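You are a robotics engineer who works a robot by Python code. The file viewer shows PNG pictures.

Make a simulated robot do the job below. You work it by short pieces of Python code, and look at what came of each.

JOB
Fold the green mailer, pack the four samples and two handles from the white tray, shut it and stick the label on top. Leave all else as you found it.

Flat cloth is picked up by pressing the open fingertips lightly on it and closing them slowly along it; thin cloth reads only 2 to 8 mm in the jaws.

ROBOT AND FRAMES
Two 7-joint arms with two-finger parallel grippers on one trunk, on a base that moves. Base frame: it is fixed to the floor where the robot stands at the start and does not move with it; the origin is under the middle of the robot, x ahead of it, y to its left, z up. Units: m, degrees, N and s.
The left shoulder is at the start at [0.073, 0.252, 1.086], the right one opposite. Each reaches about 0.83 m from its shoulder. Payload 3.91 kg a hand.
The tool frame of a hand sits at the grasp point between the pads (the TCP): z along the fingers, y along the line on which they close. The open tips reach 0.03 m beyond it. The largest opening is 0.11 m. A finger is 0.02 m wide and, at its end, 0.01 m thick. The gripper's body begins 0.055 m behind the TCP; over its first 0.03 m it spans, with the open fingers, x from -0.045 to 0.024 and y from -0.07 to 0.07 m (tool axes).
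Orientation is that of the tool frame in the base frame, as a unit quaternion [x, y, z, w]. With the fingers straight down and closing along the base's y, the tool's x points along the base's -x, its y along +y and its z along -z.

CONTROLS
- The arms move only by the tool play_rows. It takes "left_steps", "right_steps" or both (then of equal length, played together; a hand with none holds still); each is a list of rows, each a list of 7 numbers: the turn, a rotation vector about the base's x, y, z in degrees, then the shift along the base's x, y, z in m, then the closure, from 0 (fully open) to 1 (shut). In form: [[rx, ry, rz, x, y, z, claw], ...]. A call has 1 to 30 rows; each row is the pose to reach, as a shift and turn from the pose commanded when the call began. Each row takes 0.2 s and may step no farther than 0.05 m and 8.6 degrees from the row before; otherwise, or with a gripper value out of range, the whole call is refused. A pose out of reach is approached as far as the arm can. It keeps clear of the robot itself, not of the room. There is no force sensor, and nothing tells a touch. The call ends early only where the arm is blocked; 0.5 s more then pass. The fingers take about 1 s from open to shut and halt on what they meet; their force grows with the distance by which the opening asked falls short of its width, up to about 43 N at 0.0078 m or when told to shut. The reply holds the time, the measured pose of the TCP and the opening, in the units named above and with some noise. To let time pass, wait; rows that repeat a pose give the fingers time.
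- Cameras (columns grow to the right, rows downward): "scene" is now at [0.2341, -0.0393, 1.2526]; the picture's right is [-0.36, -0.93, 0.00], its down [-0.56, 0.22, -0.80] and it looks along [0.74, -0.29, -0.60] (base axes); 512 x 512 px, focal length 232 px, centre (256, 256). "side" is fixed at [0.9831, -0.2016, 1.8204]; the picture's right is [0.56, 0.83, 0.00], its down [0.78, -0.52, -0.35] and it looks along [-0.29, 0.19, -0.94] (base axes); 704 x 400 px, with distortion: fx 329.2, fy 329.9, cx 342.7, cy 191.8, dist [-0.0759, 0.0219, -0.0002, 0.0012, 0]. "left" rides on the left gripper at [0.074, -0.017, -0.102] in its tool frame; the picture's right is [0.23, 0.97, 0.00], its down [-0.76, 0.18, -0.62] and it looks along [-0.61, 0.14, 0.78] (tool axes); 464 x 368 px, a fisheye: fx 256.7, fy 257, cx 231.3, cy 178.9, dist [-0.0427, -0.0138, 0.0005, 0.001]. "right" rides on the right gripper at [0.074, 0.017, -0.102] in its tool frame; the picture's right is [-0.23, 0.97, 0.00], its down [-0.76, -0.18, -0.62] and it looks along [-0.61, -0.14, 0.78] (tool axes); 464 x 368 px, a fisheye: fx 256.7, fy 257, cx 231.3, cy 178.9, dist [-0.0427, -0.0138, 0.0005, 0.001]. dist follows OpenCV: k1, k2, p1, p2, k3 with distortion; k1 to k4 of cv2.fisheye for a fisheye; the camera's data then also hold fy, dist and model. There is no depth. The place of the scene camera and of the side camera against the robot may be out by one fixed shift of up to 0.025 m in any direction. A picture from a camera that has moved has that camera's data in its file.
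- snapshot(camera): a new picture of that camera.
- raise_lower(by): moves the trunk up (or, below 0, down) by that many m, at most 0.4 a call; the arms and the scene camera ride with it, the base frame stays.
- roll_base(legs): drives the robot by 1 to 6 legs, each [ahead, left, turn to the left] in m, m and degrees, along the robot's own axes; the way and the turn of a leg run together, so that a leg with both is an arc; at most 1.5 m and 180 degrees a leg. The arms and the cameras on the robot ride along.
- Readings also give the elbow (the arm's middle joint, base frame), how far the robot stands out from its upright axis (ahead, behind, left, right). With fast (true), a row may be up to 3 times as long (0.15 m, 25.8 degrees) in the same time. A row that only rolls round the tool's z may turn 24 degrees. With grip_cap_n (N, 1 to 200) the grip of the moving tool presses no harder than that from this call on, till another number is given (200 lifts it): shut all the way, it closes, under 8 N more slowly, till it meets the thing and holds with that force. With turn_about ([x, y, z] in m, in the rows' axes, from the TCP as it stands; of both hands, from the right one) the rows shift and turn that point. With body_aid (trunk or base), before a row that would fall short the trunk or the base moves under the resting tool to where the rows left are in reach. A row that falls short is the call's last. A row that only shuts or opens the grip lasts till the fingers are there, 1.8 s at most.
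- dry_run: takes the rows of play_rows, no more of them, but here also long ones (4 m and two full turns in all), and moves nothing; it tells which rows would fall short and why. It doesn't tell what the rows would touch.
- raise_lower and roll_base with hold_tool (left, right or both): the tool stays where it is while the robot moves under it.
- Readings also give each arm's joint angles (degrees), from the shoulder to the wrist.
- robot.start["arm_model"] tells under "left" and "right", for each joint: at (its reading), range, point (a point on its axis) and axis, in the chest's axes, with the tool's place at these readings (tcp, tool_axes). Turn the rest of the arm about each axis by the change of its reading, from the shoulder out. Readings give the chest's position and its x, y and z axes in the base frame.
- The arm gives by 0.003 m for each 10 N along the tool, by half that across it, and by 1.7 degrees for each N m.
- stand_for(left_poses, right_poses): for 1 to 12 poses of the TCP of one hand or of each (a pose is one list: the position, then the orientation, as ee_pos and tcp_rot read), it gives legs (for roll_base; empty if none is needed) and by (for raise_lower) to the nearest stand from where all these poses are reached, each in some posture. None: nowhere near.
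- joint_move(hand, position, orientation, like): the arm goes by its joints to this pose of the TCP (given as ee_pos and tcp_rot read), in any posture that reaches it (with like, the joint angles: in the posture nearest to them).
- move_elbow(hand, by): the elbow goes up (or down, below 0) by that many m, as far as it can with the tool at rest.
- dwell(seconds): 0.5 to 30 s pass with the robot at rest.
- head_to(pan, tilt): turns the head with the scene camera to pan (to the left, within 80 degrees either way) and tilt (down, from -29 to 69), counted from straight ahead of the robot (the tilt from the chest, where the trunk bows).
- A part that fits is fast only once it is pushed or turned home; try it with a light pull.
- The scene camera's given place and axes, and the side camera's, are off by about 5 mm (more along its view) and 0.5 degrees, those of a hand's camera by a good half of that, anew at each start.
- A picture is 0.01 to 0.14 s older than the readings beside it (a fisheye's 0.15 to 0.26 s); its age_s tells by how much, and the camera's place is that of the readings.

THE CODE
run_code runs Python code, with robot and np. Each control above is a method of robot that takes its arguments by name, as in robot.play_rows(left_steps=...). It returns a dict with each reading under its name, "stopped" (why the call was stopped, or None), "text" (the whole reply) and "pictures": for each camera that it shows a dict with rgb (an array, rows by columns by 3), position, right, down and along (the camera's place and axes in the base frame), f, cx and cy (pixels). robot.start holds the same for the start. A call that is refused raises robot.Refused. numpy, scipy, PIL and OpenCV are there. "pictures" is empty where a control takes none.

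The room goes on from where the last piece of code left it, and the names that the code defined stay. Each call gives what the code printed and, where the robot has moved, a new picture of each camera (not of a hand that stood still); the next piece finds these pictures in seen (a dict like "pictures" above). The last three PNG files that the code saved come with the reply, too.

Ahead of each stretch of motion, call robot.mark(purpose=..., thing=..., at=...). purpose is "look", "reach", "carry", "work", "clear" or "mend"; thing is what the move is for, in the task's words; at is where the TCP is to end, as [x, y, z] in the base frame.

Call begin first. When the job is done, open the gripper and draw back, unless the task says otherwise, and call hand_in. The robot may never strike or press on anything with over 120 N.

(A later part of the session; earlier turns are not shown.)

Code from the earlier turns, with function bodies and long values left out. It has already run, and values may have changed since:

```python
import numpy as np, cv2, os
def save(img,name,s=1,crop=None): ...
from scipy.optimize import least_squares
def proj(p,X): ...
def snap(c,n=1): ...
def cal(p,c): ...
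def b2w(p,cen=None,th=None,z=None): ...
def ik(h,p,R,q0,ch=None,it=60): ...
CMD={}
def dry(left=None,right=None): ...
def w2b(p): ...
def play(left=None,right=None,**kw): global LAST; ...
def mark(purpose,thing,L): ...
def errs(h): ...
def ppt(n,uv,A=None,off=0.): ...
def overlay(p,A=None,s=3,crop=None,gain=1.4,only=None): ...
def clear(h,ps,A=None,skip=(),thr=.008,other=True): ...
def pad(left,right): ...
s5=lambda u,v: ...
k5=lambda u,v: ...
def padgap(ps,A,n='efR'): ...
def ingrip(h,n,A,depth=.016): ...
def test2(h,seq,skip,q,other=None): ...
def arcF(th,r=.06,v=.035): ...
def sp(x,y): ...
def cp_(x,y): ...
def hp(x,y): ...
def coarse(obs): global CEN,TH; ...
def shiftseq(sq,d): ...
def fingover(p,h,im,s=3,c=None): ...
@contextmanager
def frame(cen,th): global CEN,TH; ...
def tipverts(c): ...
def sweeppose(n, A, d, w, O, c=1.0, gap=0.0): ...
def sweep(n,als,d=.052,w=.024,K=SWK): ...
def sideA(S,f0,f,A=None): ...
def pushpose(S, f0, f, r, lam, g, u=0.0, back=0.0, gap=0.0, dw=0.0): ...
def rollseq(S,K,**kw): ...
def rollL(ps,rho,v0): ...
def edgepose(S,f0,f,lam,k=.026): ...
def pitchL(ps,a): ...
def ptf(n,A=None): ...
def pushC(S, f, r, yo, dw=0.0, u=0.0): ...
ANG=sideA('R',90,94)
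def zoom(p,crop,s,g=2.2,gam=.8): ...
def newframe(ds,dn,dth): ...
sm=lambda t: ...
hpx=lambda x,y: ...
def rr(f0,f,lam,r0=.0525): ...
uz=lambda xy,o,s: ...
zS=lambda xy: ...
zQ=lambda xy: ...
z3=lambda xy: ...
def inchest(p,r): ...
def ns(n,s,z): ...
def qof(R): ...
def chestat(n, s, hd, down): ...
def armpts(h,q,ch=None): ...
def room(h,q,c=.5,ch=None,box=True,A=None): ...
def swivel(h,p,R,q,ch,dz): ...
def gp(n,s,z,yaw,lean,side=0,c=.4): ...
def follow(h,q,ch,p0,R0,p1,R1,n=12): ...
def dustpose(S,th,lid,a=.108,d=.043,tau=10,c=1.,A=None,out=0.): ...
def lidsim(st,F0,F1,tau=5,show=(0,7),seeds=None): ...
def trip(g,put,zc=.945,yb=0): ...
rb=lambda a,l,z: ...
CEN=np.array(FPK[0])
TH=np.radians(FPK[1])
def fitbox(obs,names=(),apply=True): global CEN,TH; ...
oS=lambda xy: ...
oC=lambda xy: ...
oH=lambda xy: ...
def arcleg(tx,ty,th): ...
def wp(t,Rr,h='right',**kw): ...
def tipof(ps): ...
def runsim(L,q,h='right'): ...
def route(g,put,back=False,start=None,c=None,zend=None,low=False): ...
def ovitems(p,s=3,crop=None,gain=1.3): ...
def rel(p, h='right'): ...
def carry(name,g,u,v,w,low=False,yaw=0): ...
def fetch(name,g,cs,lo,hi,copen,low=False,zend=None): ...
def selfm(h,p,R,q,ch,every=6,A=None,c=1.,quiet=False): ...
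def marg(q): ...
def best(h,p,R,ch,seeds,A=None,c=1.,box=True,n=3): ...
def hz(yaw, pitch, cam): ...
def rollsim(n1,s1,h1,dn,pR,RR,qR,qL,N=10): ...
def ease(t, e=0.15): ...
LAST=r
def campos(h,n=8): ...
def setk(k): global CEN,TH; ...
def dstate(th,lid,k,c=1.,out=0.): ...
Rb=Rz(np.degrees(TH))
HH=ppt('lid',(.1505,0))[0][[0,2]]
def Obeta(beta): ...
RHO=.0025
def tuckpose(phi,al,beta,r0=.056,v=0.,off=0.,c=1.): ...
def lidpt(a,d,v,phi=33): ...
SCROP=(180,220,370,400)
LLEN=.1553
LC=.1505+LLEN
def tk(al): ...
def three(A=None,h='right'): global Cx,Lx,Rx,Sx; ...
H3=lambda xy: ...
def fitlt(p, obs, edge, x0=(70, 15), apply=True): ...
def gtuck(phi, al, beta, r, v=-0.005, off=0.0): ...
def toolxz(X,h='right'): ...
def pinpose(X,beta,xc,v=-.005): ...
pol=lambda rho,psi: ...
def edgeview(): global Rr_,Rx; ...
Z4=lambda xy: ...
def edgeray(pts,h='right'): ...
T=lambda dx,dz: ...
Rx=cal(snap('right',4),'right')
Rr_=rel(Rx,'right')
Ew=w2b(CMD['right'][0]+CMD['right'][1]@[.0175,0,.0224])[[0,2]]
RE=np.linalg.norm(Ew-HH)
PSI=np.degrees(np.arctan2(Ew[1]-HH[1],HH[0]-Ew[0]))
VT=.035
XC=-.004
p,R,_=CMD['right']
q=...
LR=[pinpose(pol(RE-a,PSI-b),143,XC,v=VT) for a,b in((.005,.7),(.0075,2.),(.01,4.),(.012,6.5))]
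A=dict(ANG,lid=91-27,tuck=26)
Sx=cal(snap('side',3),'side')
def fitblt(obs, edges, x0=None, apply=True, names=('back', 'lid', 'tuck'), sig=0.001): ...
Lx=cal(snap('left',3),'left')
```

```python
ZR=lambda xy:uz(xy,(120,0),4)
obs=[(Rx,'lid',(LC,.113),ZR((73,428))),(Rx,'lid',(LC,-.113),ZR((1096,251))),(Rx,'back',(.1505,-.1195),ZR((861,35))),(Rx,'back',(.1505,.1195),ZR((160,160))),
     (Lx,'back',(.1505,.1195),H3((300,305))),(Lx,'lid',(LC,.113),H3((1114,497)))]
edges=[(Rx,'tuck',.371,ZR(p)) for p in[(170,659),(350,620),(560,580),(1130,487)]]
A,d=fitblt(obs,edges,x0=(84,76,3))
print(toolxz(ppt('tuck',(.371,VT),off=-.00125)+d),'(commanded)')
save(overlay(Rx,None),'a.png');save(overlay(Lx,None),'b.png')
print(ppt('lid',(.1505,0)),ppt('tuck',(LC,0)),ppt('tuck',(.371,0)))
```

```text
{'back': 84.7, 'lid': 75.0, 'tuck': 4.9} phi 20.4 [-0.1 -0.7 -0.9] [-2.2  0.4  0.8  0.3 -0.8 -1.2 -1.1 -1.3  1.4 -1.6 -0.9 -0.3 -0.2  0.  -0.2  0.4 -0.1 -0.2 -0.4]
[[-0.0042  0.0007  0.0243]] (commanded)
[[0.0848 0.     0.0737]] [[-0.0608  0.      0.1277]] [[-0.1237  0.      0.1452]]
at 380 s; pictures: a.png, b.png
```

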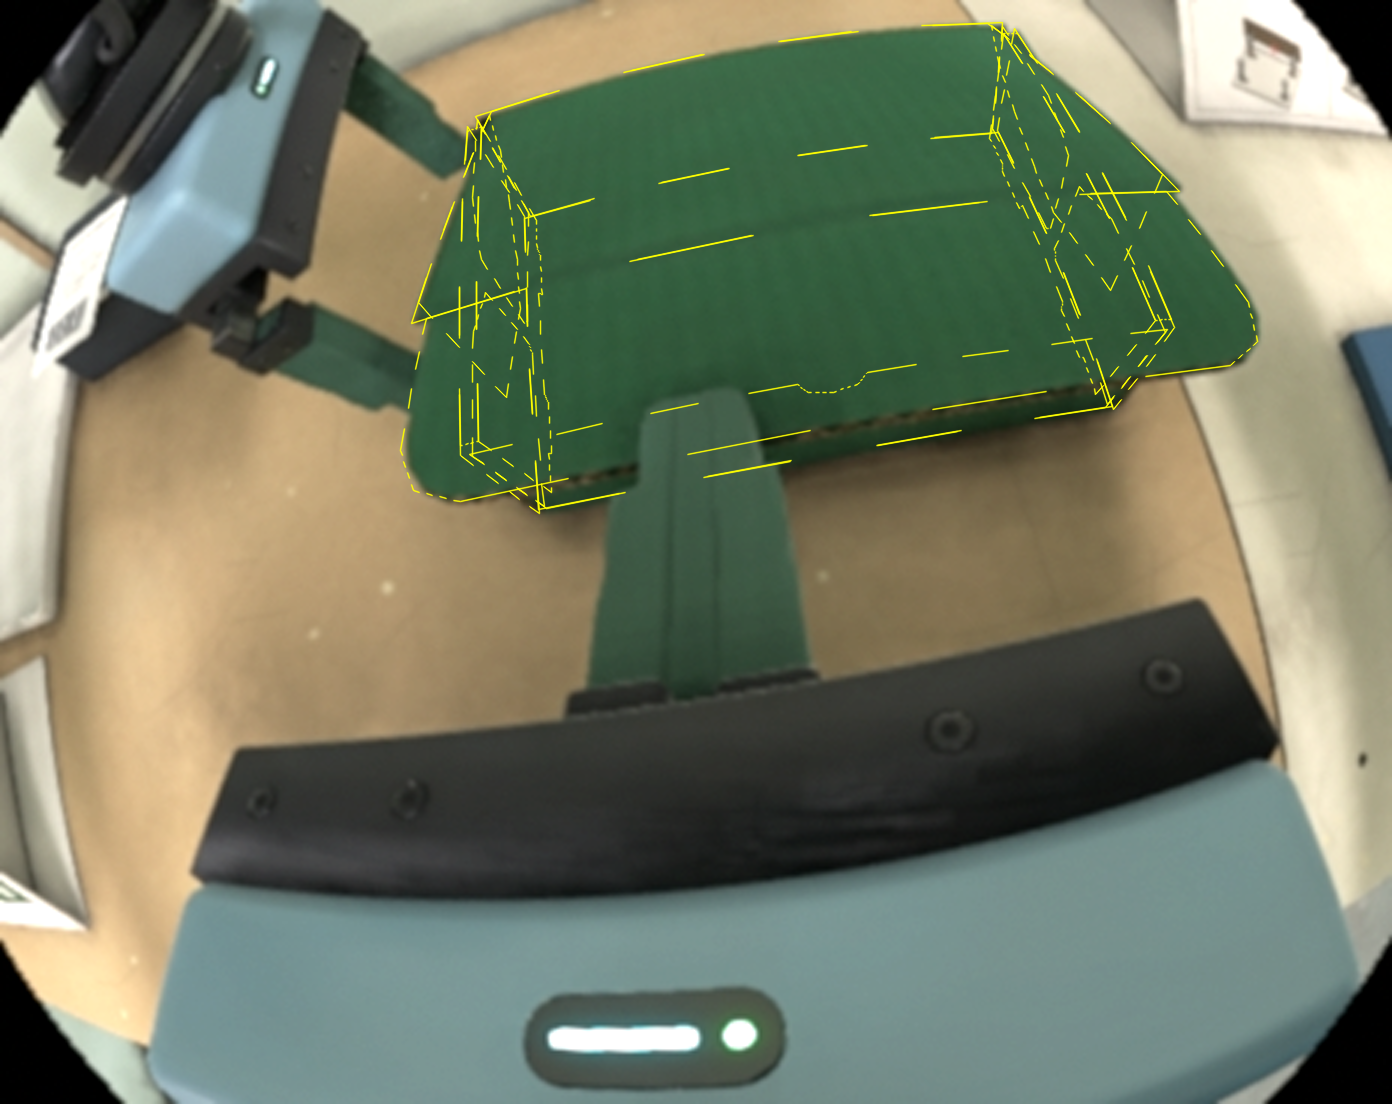

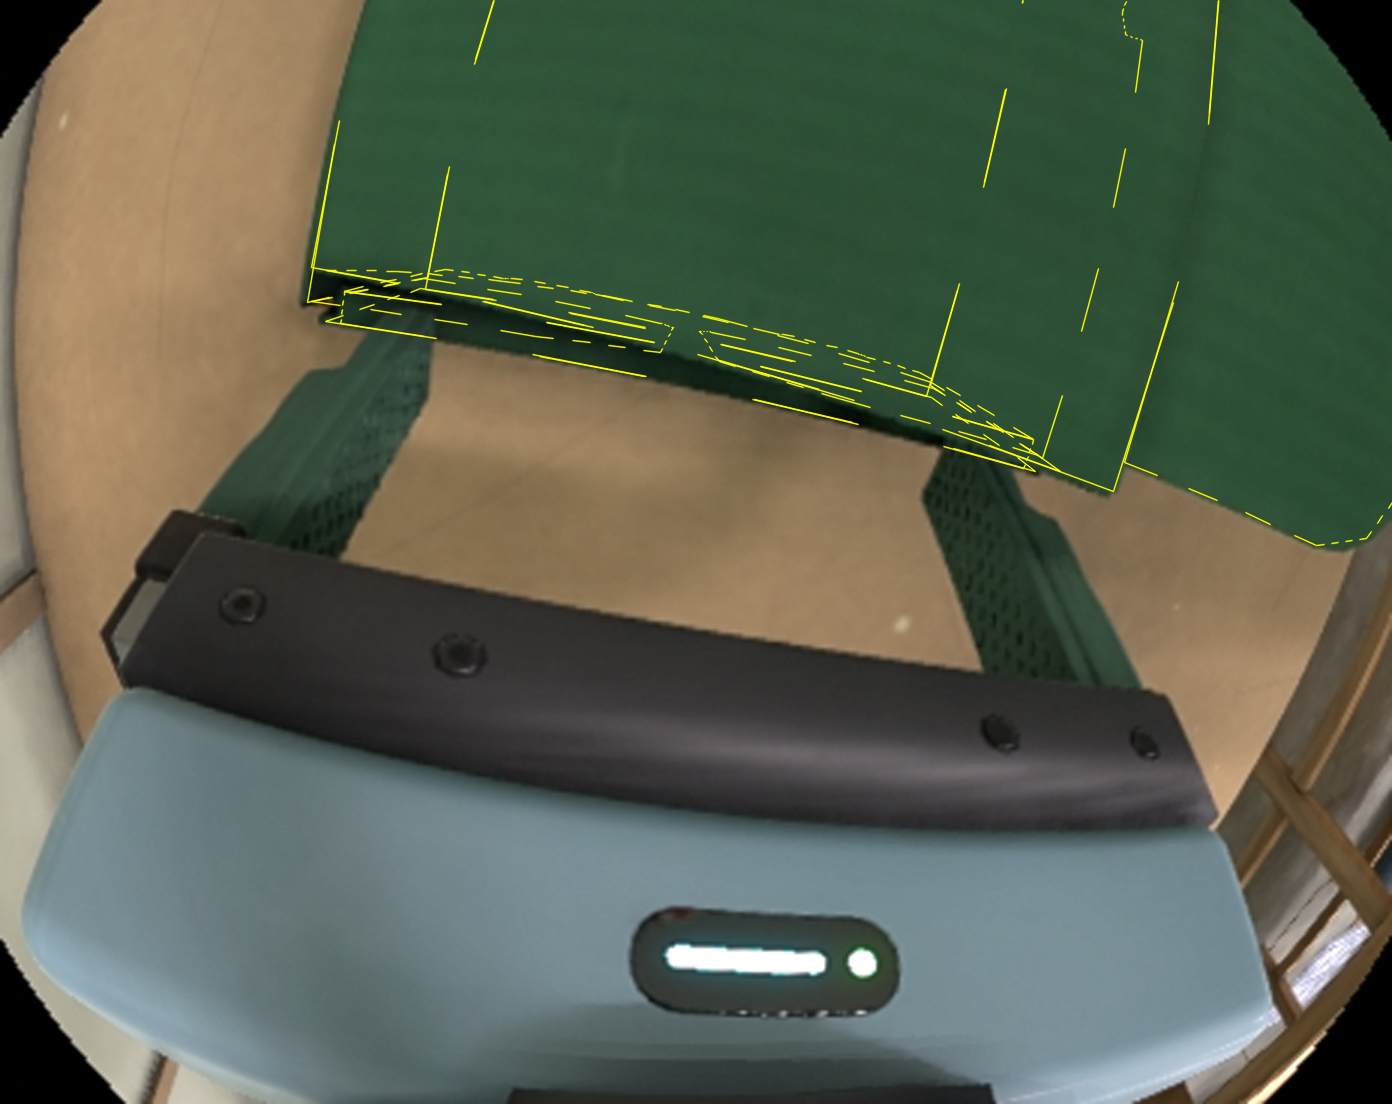

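```python
from scipy.optimize import brentq
HH=ppt('lid',(.1505,0))[0][[0,2]];RT=.371-LC;XC=-.0035;OFFS=np.array([.0008,0,.0018])
PRIM=np.array([-.0812,.074])
def tuckgeo(phi,al):
    f=np.radians(phi);g=np.radians(phi-al);C=HH+LLEN*np.array([-np.cos(f),np.sin(f)]);return C,np.array([-np.cos(g),np.sin(g)]),np.array([np.sin(g),np.cos(g)])
def rimphi(th):
    return brentq(lambda f:(PRIM-tuckgeo(f,f+th)[0])@tuckgeo(f,f+th)[2]+.00125,-3,16)
def fpose(phi,al,beta,push=.002):
    gam=beta-(90-phi+al);A=dict(ANG,lid=180-ANG['back']-phi,tuck=al)
    if gam>=0:
        C,e2,n2=tuckgeo(phi,al);ps=pinpose(C+RT*e2+.00125*n2,beta,XC,v=VT)
    else: ps=tuckpose(phi,al,beta,r0=RT+XC+.01-RHO,v=VT)[1]
    g=[ps[0].copy(),ps[1],1.];ps[0]=ps[0]+Rb@OFFS+push*ps[1][:,2]
    return A,ps,g
print(w2b(tipof(fpose(20.4,4.9,143,.0056)[1])),w2b(tipof(CMD['right'])))
K1=[(19.5,3,143,.003),(16,3,142,.002),(10.5,3,141,.002),(5.5,3,140,.002),(2,3,140,.002)]+[(rimphi(t),rimphi(t)+t,140,.0025) for t in(6,14,22,30,37)]
K2=[(rimphi(t),rimphi(t)+t,140,.0025) for t in(44,51,58)]+[(f,f+t,b,.0025) for f,t,b in((12,59,140),(17,58.5,140),(22,57.5,139),(26.5,58,137),(29,61,133))]
q=np.array(LAST['right_joint angles'])
for k in K1+K2:
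    A,x,g=fpose(*k);q,e=ik('right',x[0],x[1],q);C,e2,n2=tuckgeo(*k[:2])
    print(np.round(k[:3],1),w2b(tipof(x)).round(3),q.round(0),'%.3f'%e,{k:v for k,v in room('right',q,1.).items() if v<.05},clear('right',g,A,skip=('tuck',),thr=.012),'rim gap %.1f r %.0f'%(-((PRIM-C)@n2+.00125)*1e3,(PRIM-C)@e2*1e3))
r=dry(right=[fpose(*k)[1] for k in K1+K2])
```

```text
[-0.1159  0.035   0.1477] [-0.1163  0.035   0.1455]
[ 19.5   3.  143. ] [-0.118  0.035  0.148] [ 132.   -5. -103.  114. -128.   97.  120.] 0.000 {} {} rim gap 53.7 r 4
[ 16   3 142] [-0.123  0.035  0.136] [ 131.   -5. -104.  114. -128.   97.  121.] 0.000 {} {} rim gap 43.9 r 7
[ 10.5   3.  141. ] [-0.128  0.035  0.115] [ 129.   -6. -106.  114. -129.   96.  123.] 0.000 {} {} rim gap 28.2 r 9
[  5.5   3.  140. ] [-0.13   0.035  0.096] [ 127.   -6. -107.  113. -130.   96.  124.] 0.000 {} {} rim gap 13.8 r 11
[  2   3 140] [-0.131  0.035  0.082] [ 126.   -7. -109.  113. -132.   95.  125.] 0.000 {} {} rim gap 3.7 r 11
[  1.   7. 140.] [-0.131  0.035  0.074] [ 125.   -7. -110.  112. -133.   95.  125.] 0.000 {} {} rim gap 0.0 r 11
[  1.6  15.6 140. ] [-0.129  0.035  0.066] [ 125.   -7. -111.  112. -133.   94.  126.] 0.000 {} {} rim gap -0.0 r 11
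[  2.2  24.2 140. ] [-0.126  0.035  0.059] [ 124.   -7. -112.  111. -134.   94.  126.] 0.000 {} {} rim gap -0.0 r 12
[  3.  33. 140.] [-0.122  0.035  0.053] [ 123.   -7. -113.  110. -135.   93.  126.] 0.000 {} {} rim gap -0.0 r 13
[  3.8  40.8 140. ] [-0.118  0.035  0.048] [ 123.   -7. -113.  110. -136.   92.  125.] 0.000 {} {} rim gap 0.0 r 15
[  4.7  48.7 140. ] [-0.113  0.035  0.045] [ 123.   -7. -114.  109. -136.   91.  125.] 0.000 {} {} rim gap 0.0 r 17
[  6.1  57.1 140. ] [-0.107  0.035  0.043] [ 123.   -7. -114.  108. -136.   90.  124.] 0.000 {} {} rim gap -0.0 r 20
[  8.3  66.3 140. ] [-0.101  0.035  0.045] [ 123.   -6. -114.  107. -136.   90.  123.] 0.000 {} {} rim gap 0.0 r 25
[ 12  71 140] [-0.098  0.035  0.055] [ 124.   -6. -113.  107. -135.   90.  123.] 0.000 {} {} rim gap 3.2 r 35
[ 17.   75.5 140. ] [-0.095  0.035  0.068] [ 125.   -5. -112.  107. -134.   90.  121.] 0.000 {} {'tip+1/front': 10, 'tip-1/front': 10} rim gap 7.4 r 48
[ 22.   79.5 139. ] [-0.092  0.035  0.081] [ 126.   -4. -110.  107. -132.   89.  119.] 0.000 {} {} rim gap 11.3 r 61
[ 26.5  84.5 137. ] [-0.087  0.035  0.092] [ 127.   -3. -108.  106. -129.   88.  116.] 0.000 {} {} rim gap 12.4 r 73
[ 29  90 133] [-0.082  0.035  0.097] [ 128.   -2. -106.  104. -125.   86.  112.] 0.000 {} {} rim gap 8.7 r 80
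dry 18 rows: every row is in reach
at 380 s; pictures: scene, side
```

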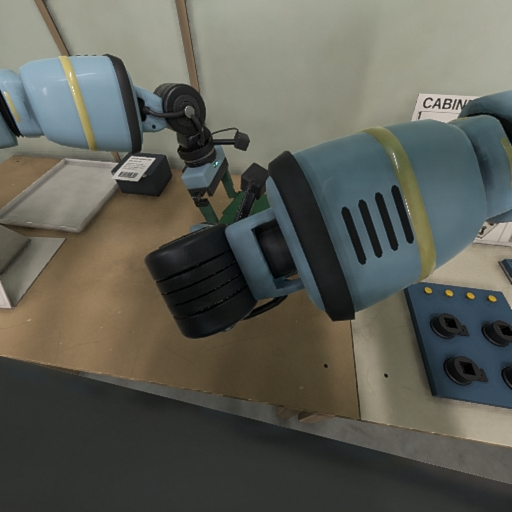

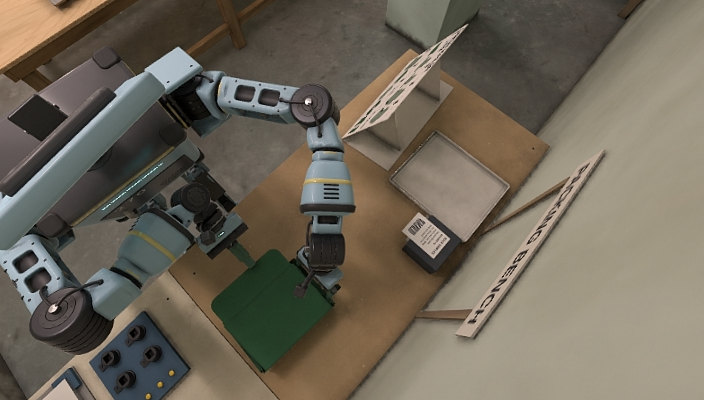

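```python
FP=[fpose(*k) for k in K1];LR=[f[1] for f in FP]
mark('work','tuck flap of the mailer',LR);play(right=LR);errs('right');errs('left')
A=FP[-1][0];three(A);save(overlay(Lx,A),'c.png')
```

```text
t 382.4 stopped None {"right joints allow a turn about the tool's z of": [70.0, -40.0]}
left tip(box) [0.0016 0.1258 0.0744] err mm [1.6 0.9 4.5] deg [-0.6  0.   0.2] grip 0.1068 q [ 128   35 -111   82  -66   66  -50] elbow [ 0.58 -0.02  1.19]
right tip(box) [-0.1215  0.0345  0.049 ] err mm [-3.4 -0.5  0.5] deg [ 0.   0.2 -0. ] grip 0.0002 q [ 121   -7 -113  109 -137   93  125] elbow [ 0.72 -0.6   1.16]
right err mm [[-3.4, -0.5, 0.5], [-3.2, -0.2, 0.0], [-2.7, 0.2, 1.4]] [-3.1 -0.2  0.7] deg [[0.0, 0.2, -0.0], [0.1, 0.1, -0.0], [0.0, -0.0, -0.2]]
left err mm [[1.6, 0.9, 4.5], [0.9, 0.4, 4.9], [1.9, 1.0, 5.2]] [1.5 0.8 4.9] deg [[-0.6, 0.0, 0.2], [-0.4, 0.0, 0.2], [-0.6, -0.0, 0.2]]
at 382 s; pictures: scene, right, side, a.png, b.png, c.png
```

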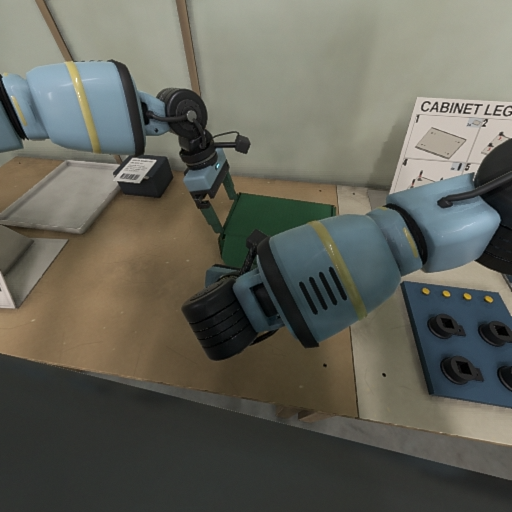

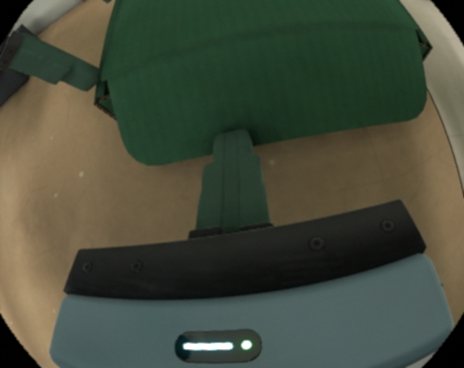

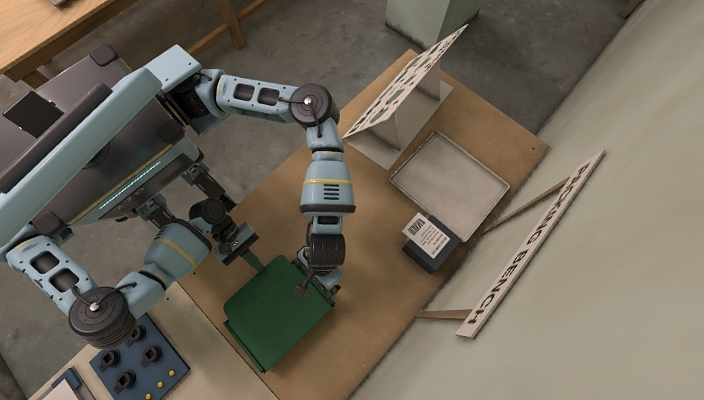

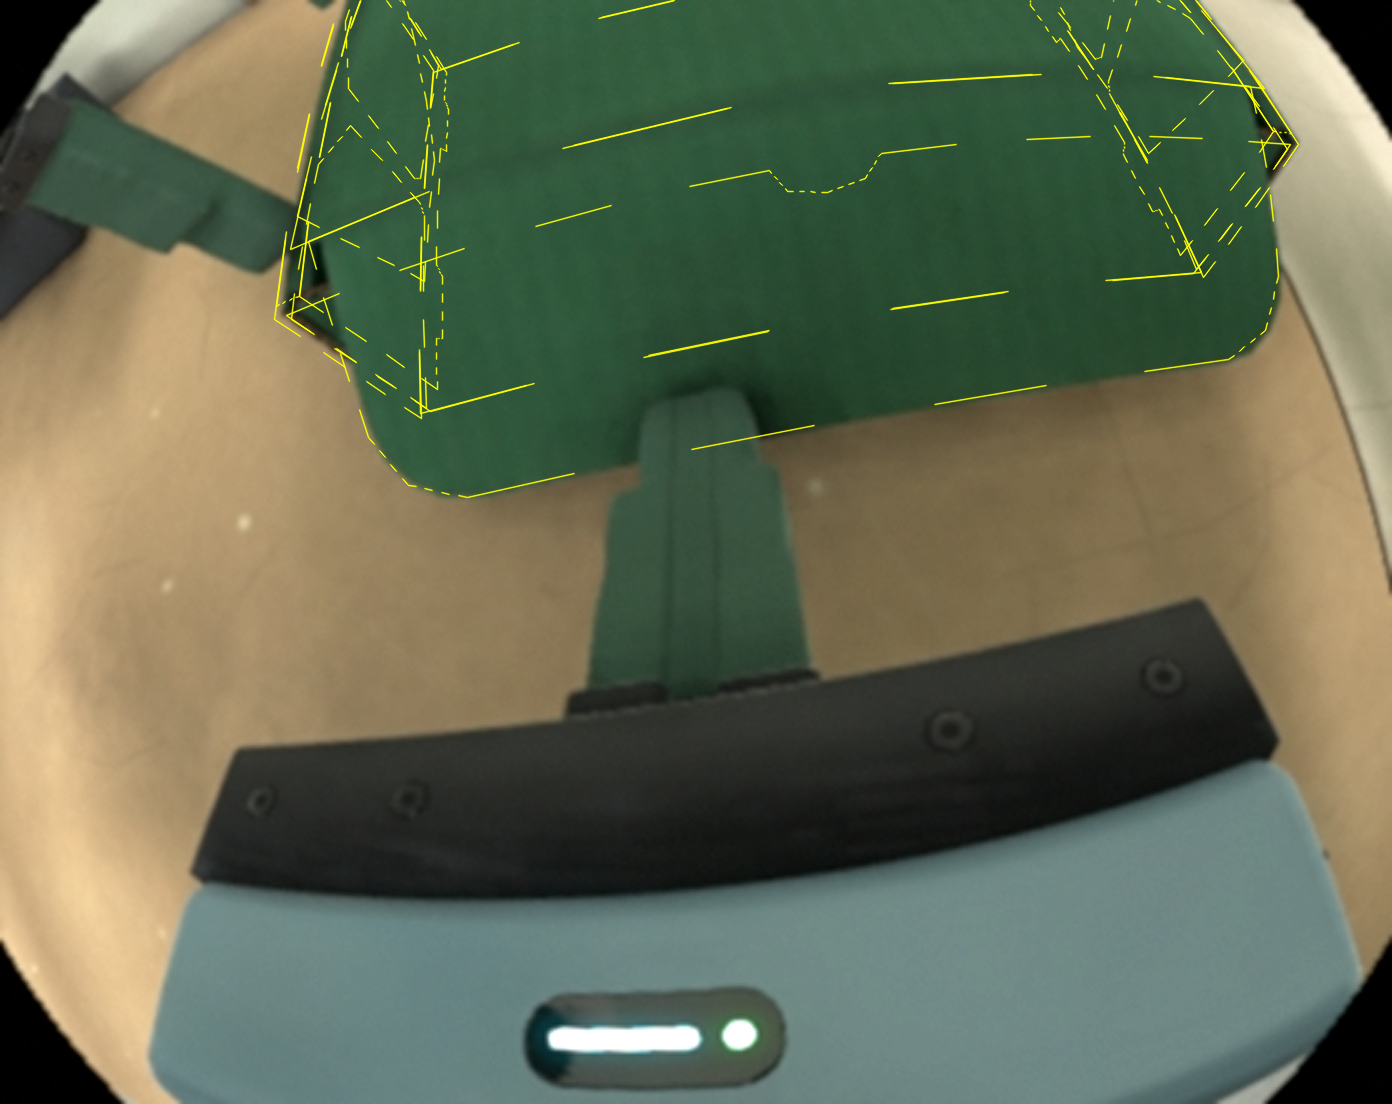

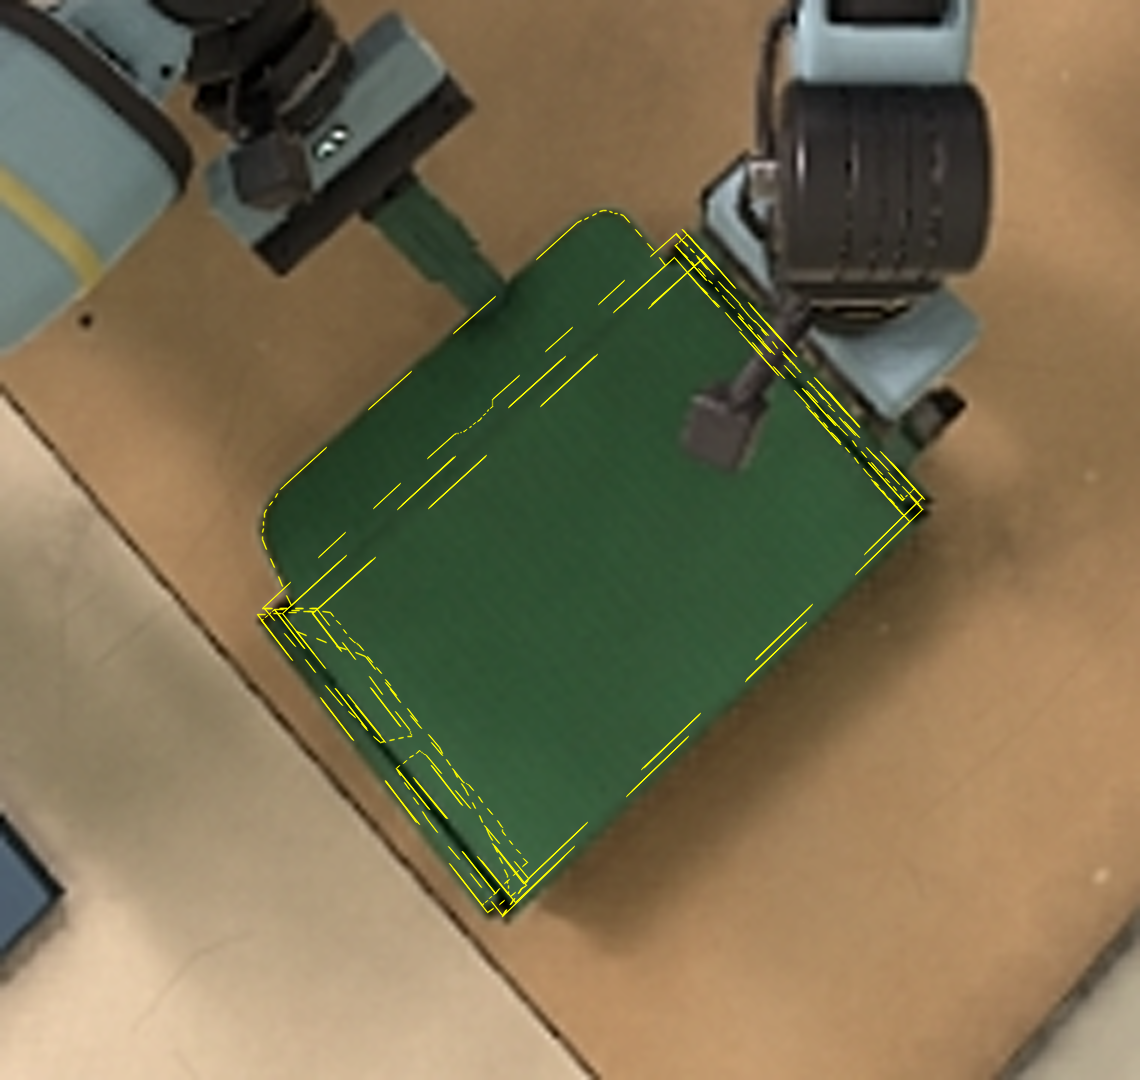

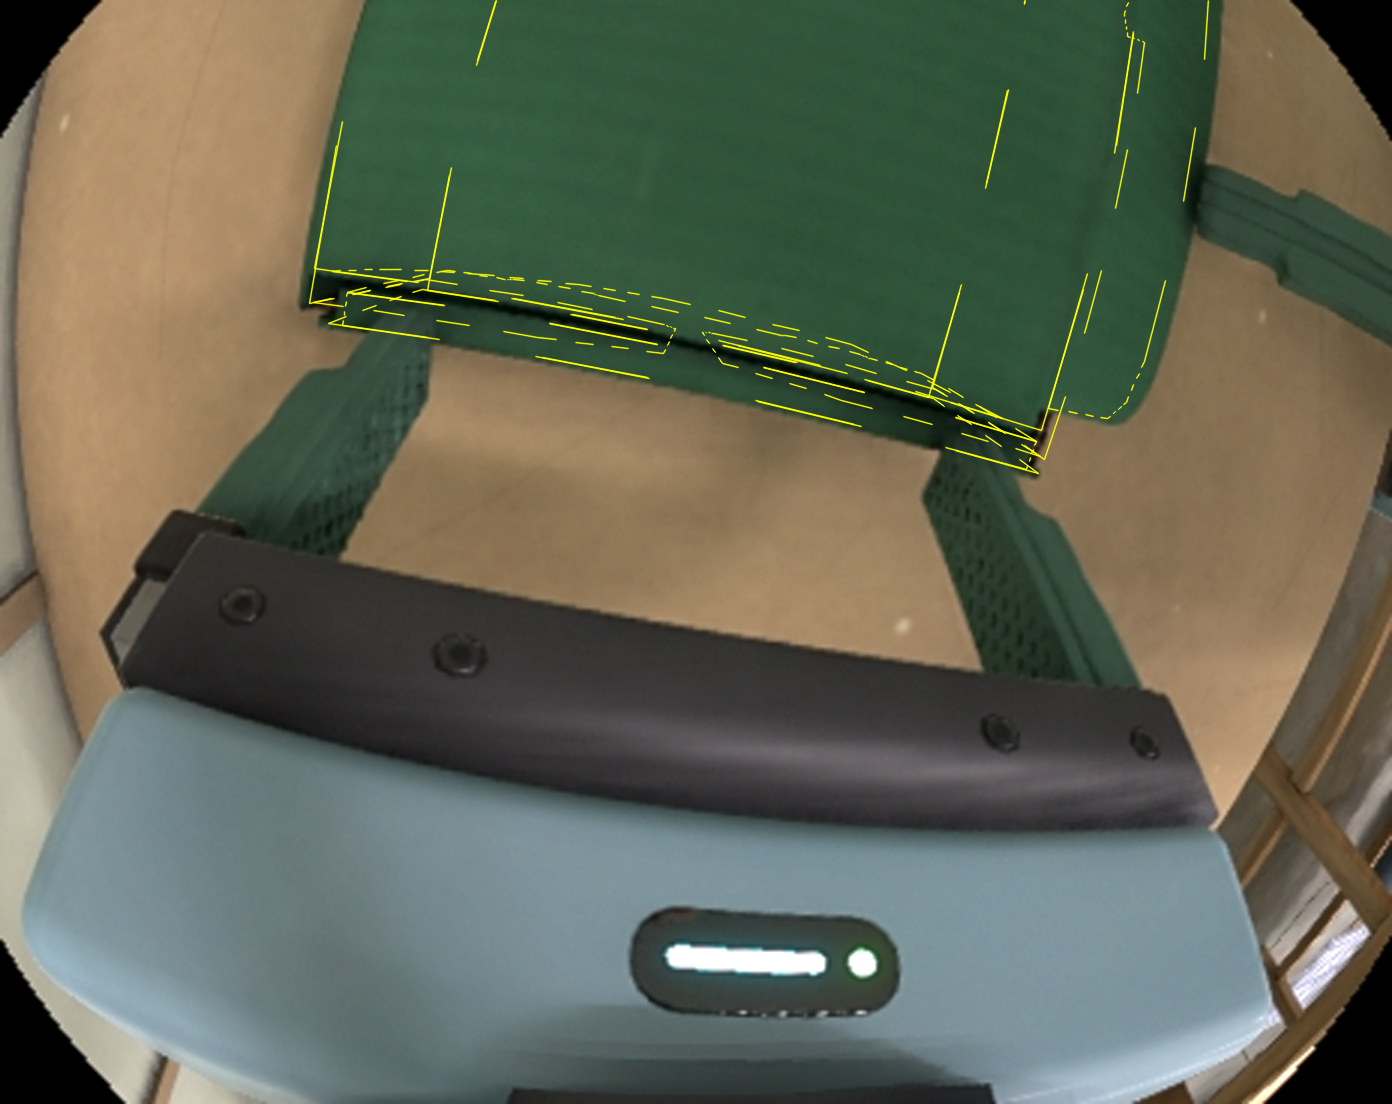

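```python
K2=[(rimphi(t),rimphi(t)+t,140,.003) for t in(44,51,58)]+[(f,f+t,b,.003) for f,t,b in((11.5,60,140),(16,60,139),(21,59,138),(25.5,59,136),(28.5,61,133))]
FP=[fpose(*k) for k in K2];LR=[f[1] for f in FP]
mark('work','tuck flap of the mailer',LR);play(right=LR);errs('right');errs('left')
A=FP[-1][0];three(A);save(overlay(Lx,A),'c.png')
```

```text
t 384.5 stopped None {"right joints allow a turn about the tool's z of": [90.0, -110.0]}
left tip(box) [0.0029 0.1256 0.0738] err mm [2.8 0.7 3.9] deg [-0.6 -0.1  0.6] grip 0.1072 q [ 128   35 -112   82  -66   66  -49] elbow [ 0.58 -0.02  1.19]
right tip(box) [-0.08    0.0369  0.0945] err mm [ 1.8  1.8 -1.1] deg [ 0.1 -0.2  0.3] grip 0.0002 q [ 125   -2 -106  104 -127   87  112] elbow [ 0.73 -0.63  1.19]
right err mm [[1.8, 1.8, -1.1], [1.3, 2.9, -2.3], [1.8, 1.2, -0.6]] [ 1.6  2.  -1.3] deg [[0.1, -0.2, 0.3], [0.1, -0.2, 0.2], [0.0, -0.3, 0.1]]
left err mm [[2.8, 0.7, 3.9], [2.2, 0.1, 5.9], [2.8, 0.6, 5.1]] [2.6 0.5 5. ] deg [[-0.6, -0.1, 0.6], [-0.5, -0.0, 0.5], [-0.5, -0.1, 0.5]]
at 384 s; pictures: scene, right, side, a.png, b.png, c.png
```

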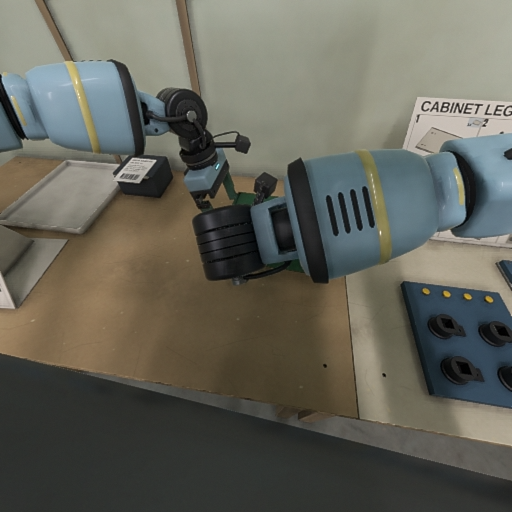

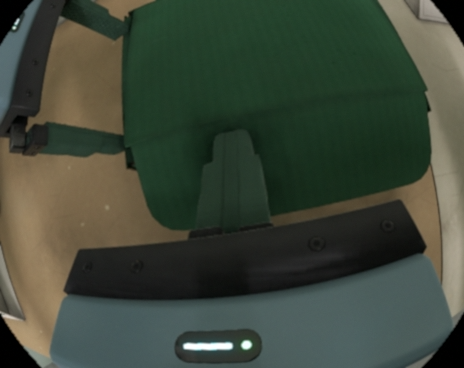

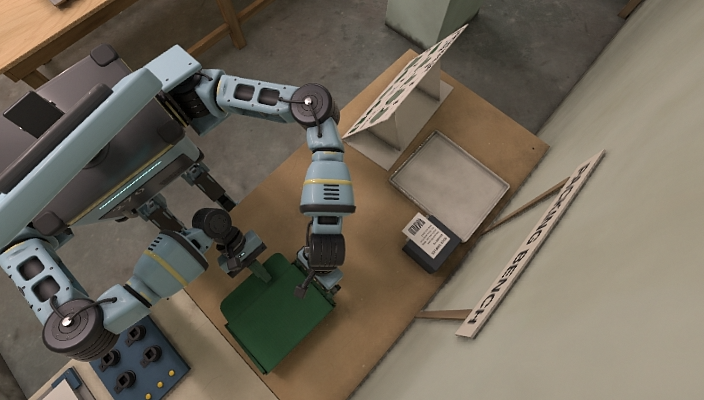

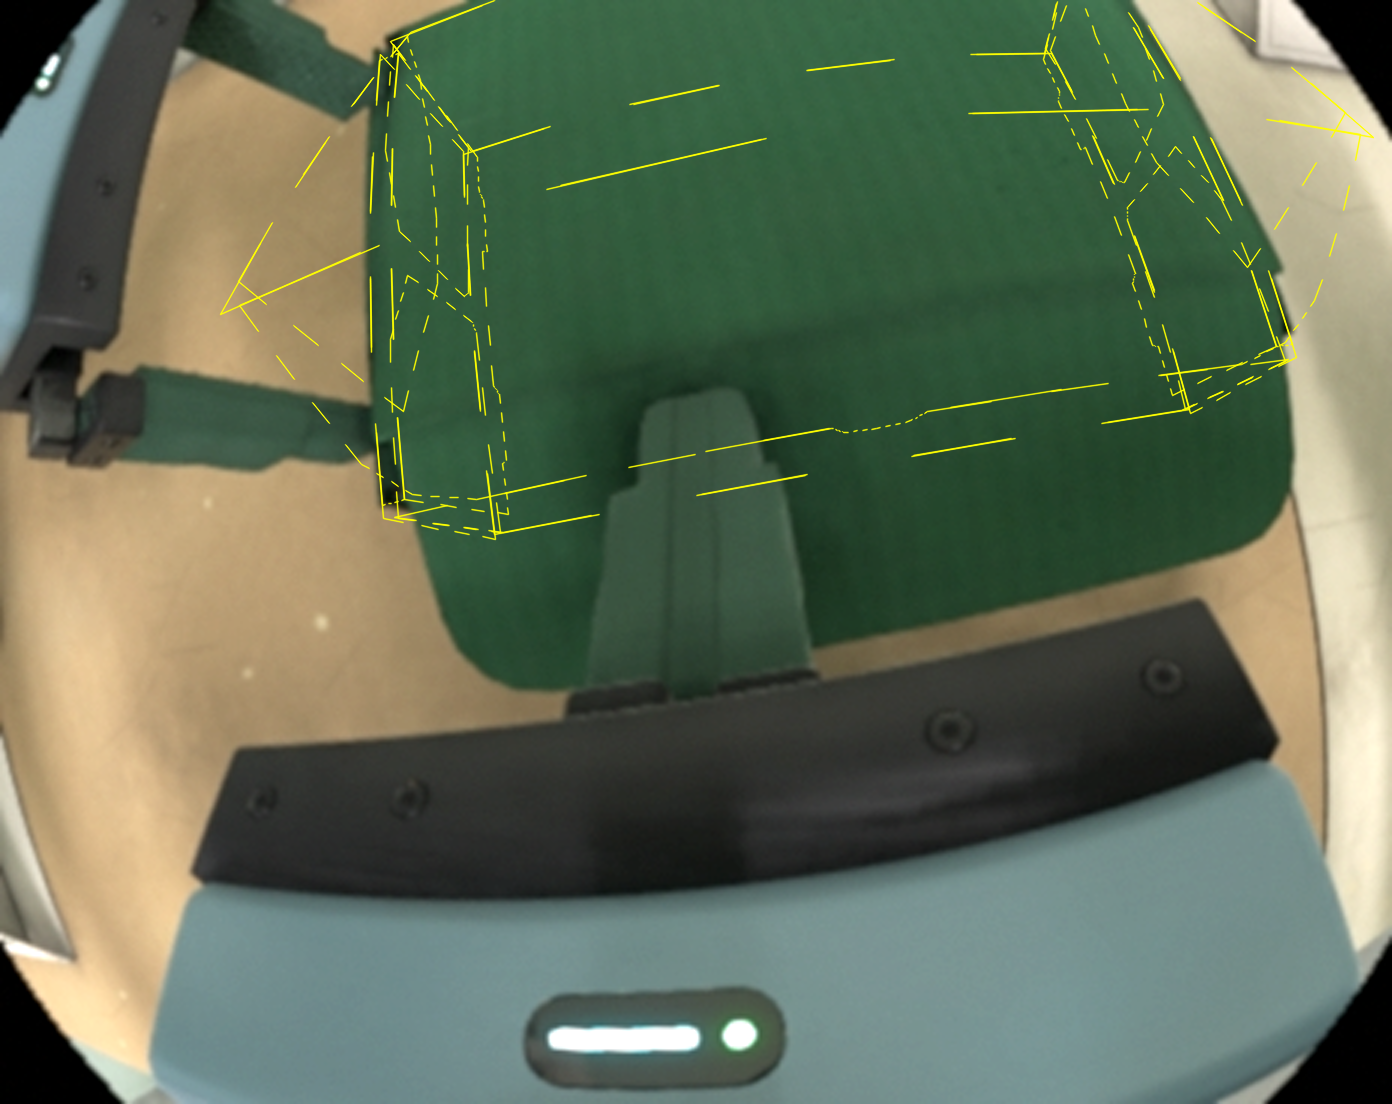

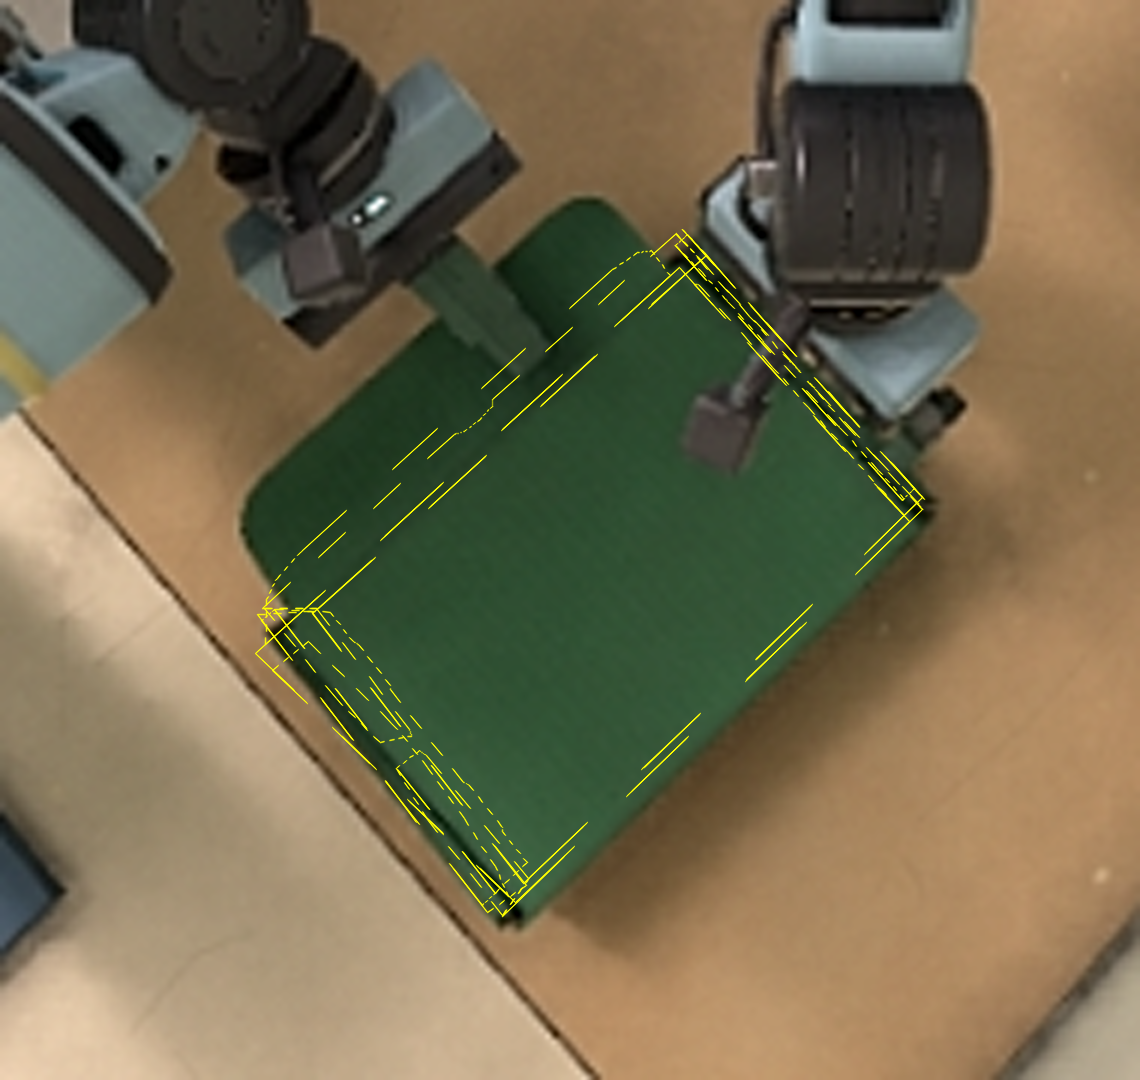

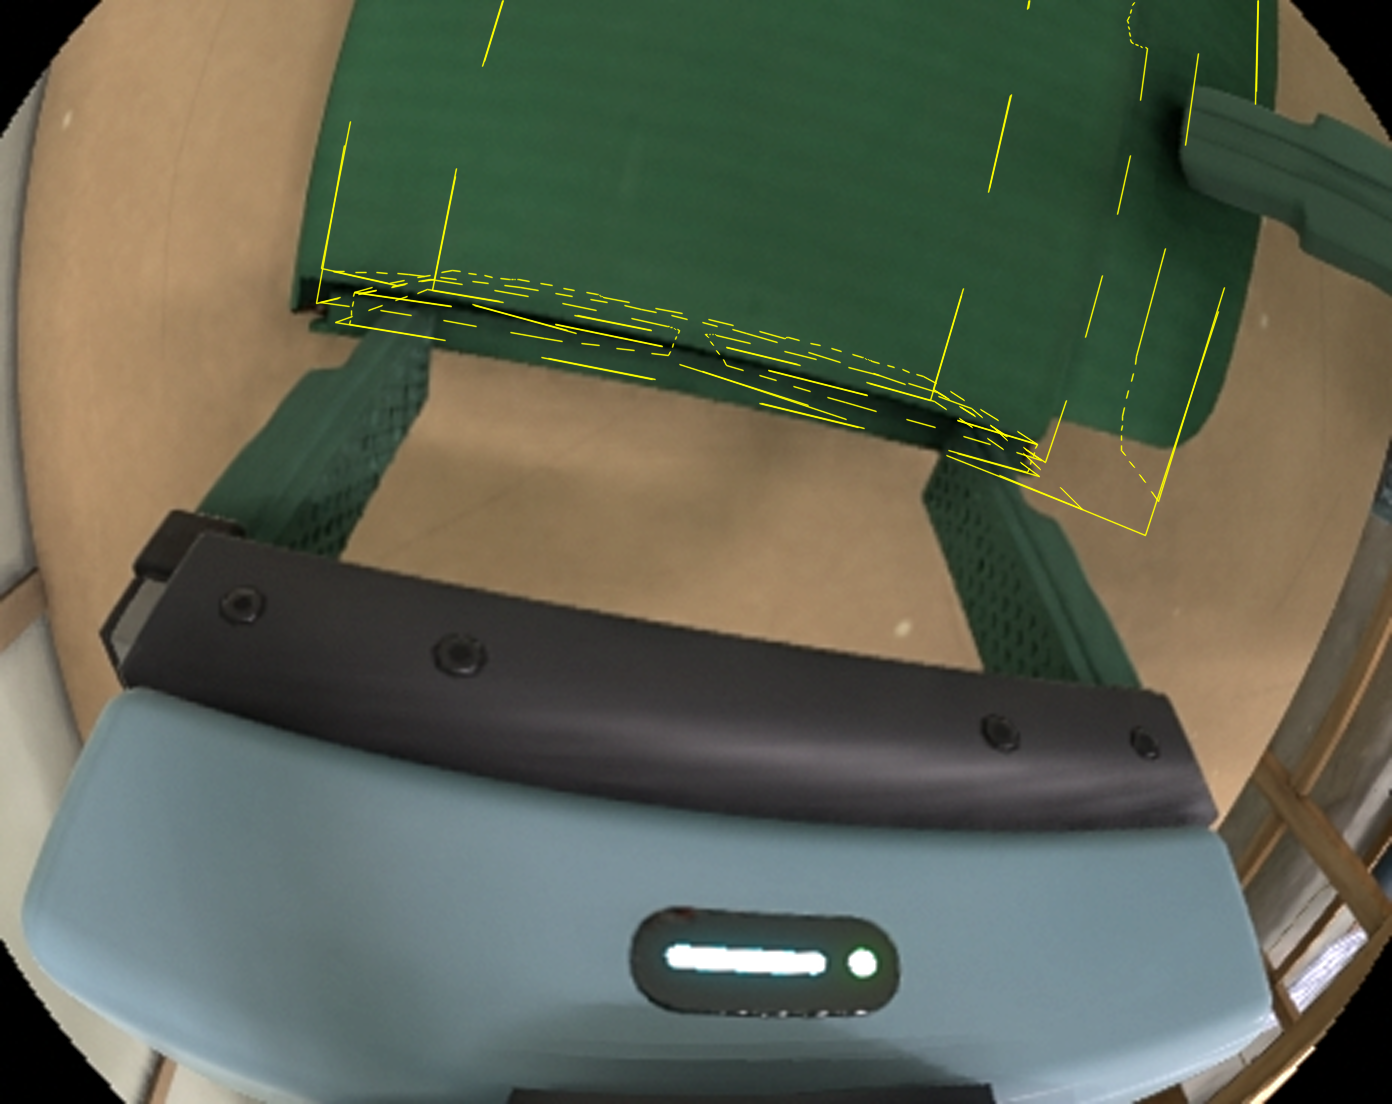

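```python
save(zoom(Rx,(110,0,440,240),4,g=2.0),'a.png');save(zoom(Lx,(80,0,440,180),4,g=2.6),'b.png');save(zoom(Sx,(200,240,350,385),8,g=2.6),'c.png')
print(CEN,np.degrees(TH),ANG)
```

```text
[ 0.8713 -0.3497] 9.0 {'base': 0.0, 'front': 88.5, 'back': np.float64(84.6541903772892), 'lid': np.float64(74.97774719503762), 'tuck': np.float64(4.865252018252411), 'efL': 90, 'ebL': 90, 'outL': 90, 'spL': 90, 'inL': 90, 'dustL': 90, 'efR': 90, 'ebR': 90, 'outR': 90, 'spR': 90, 'inR': 90, 'dustR': 90, 'roll': 0.0, 'pitch': 0.0, 'dz': 0.0}
at 384 s; pictures: a.png, b.png, c.png
```

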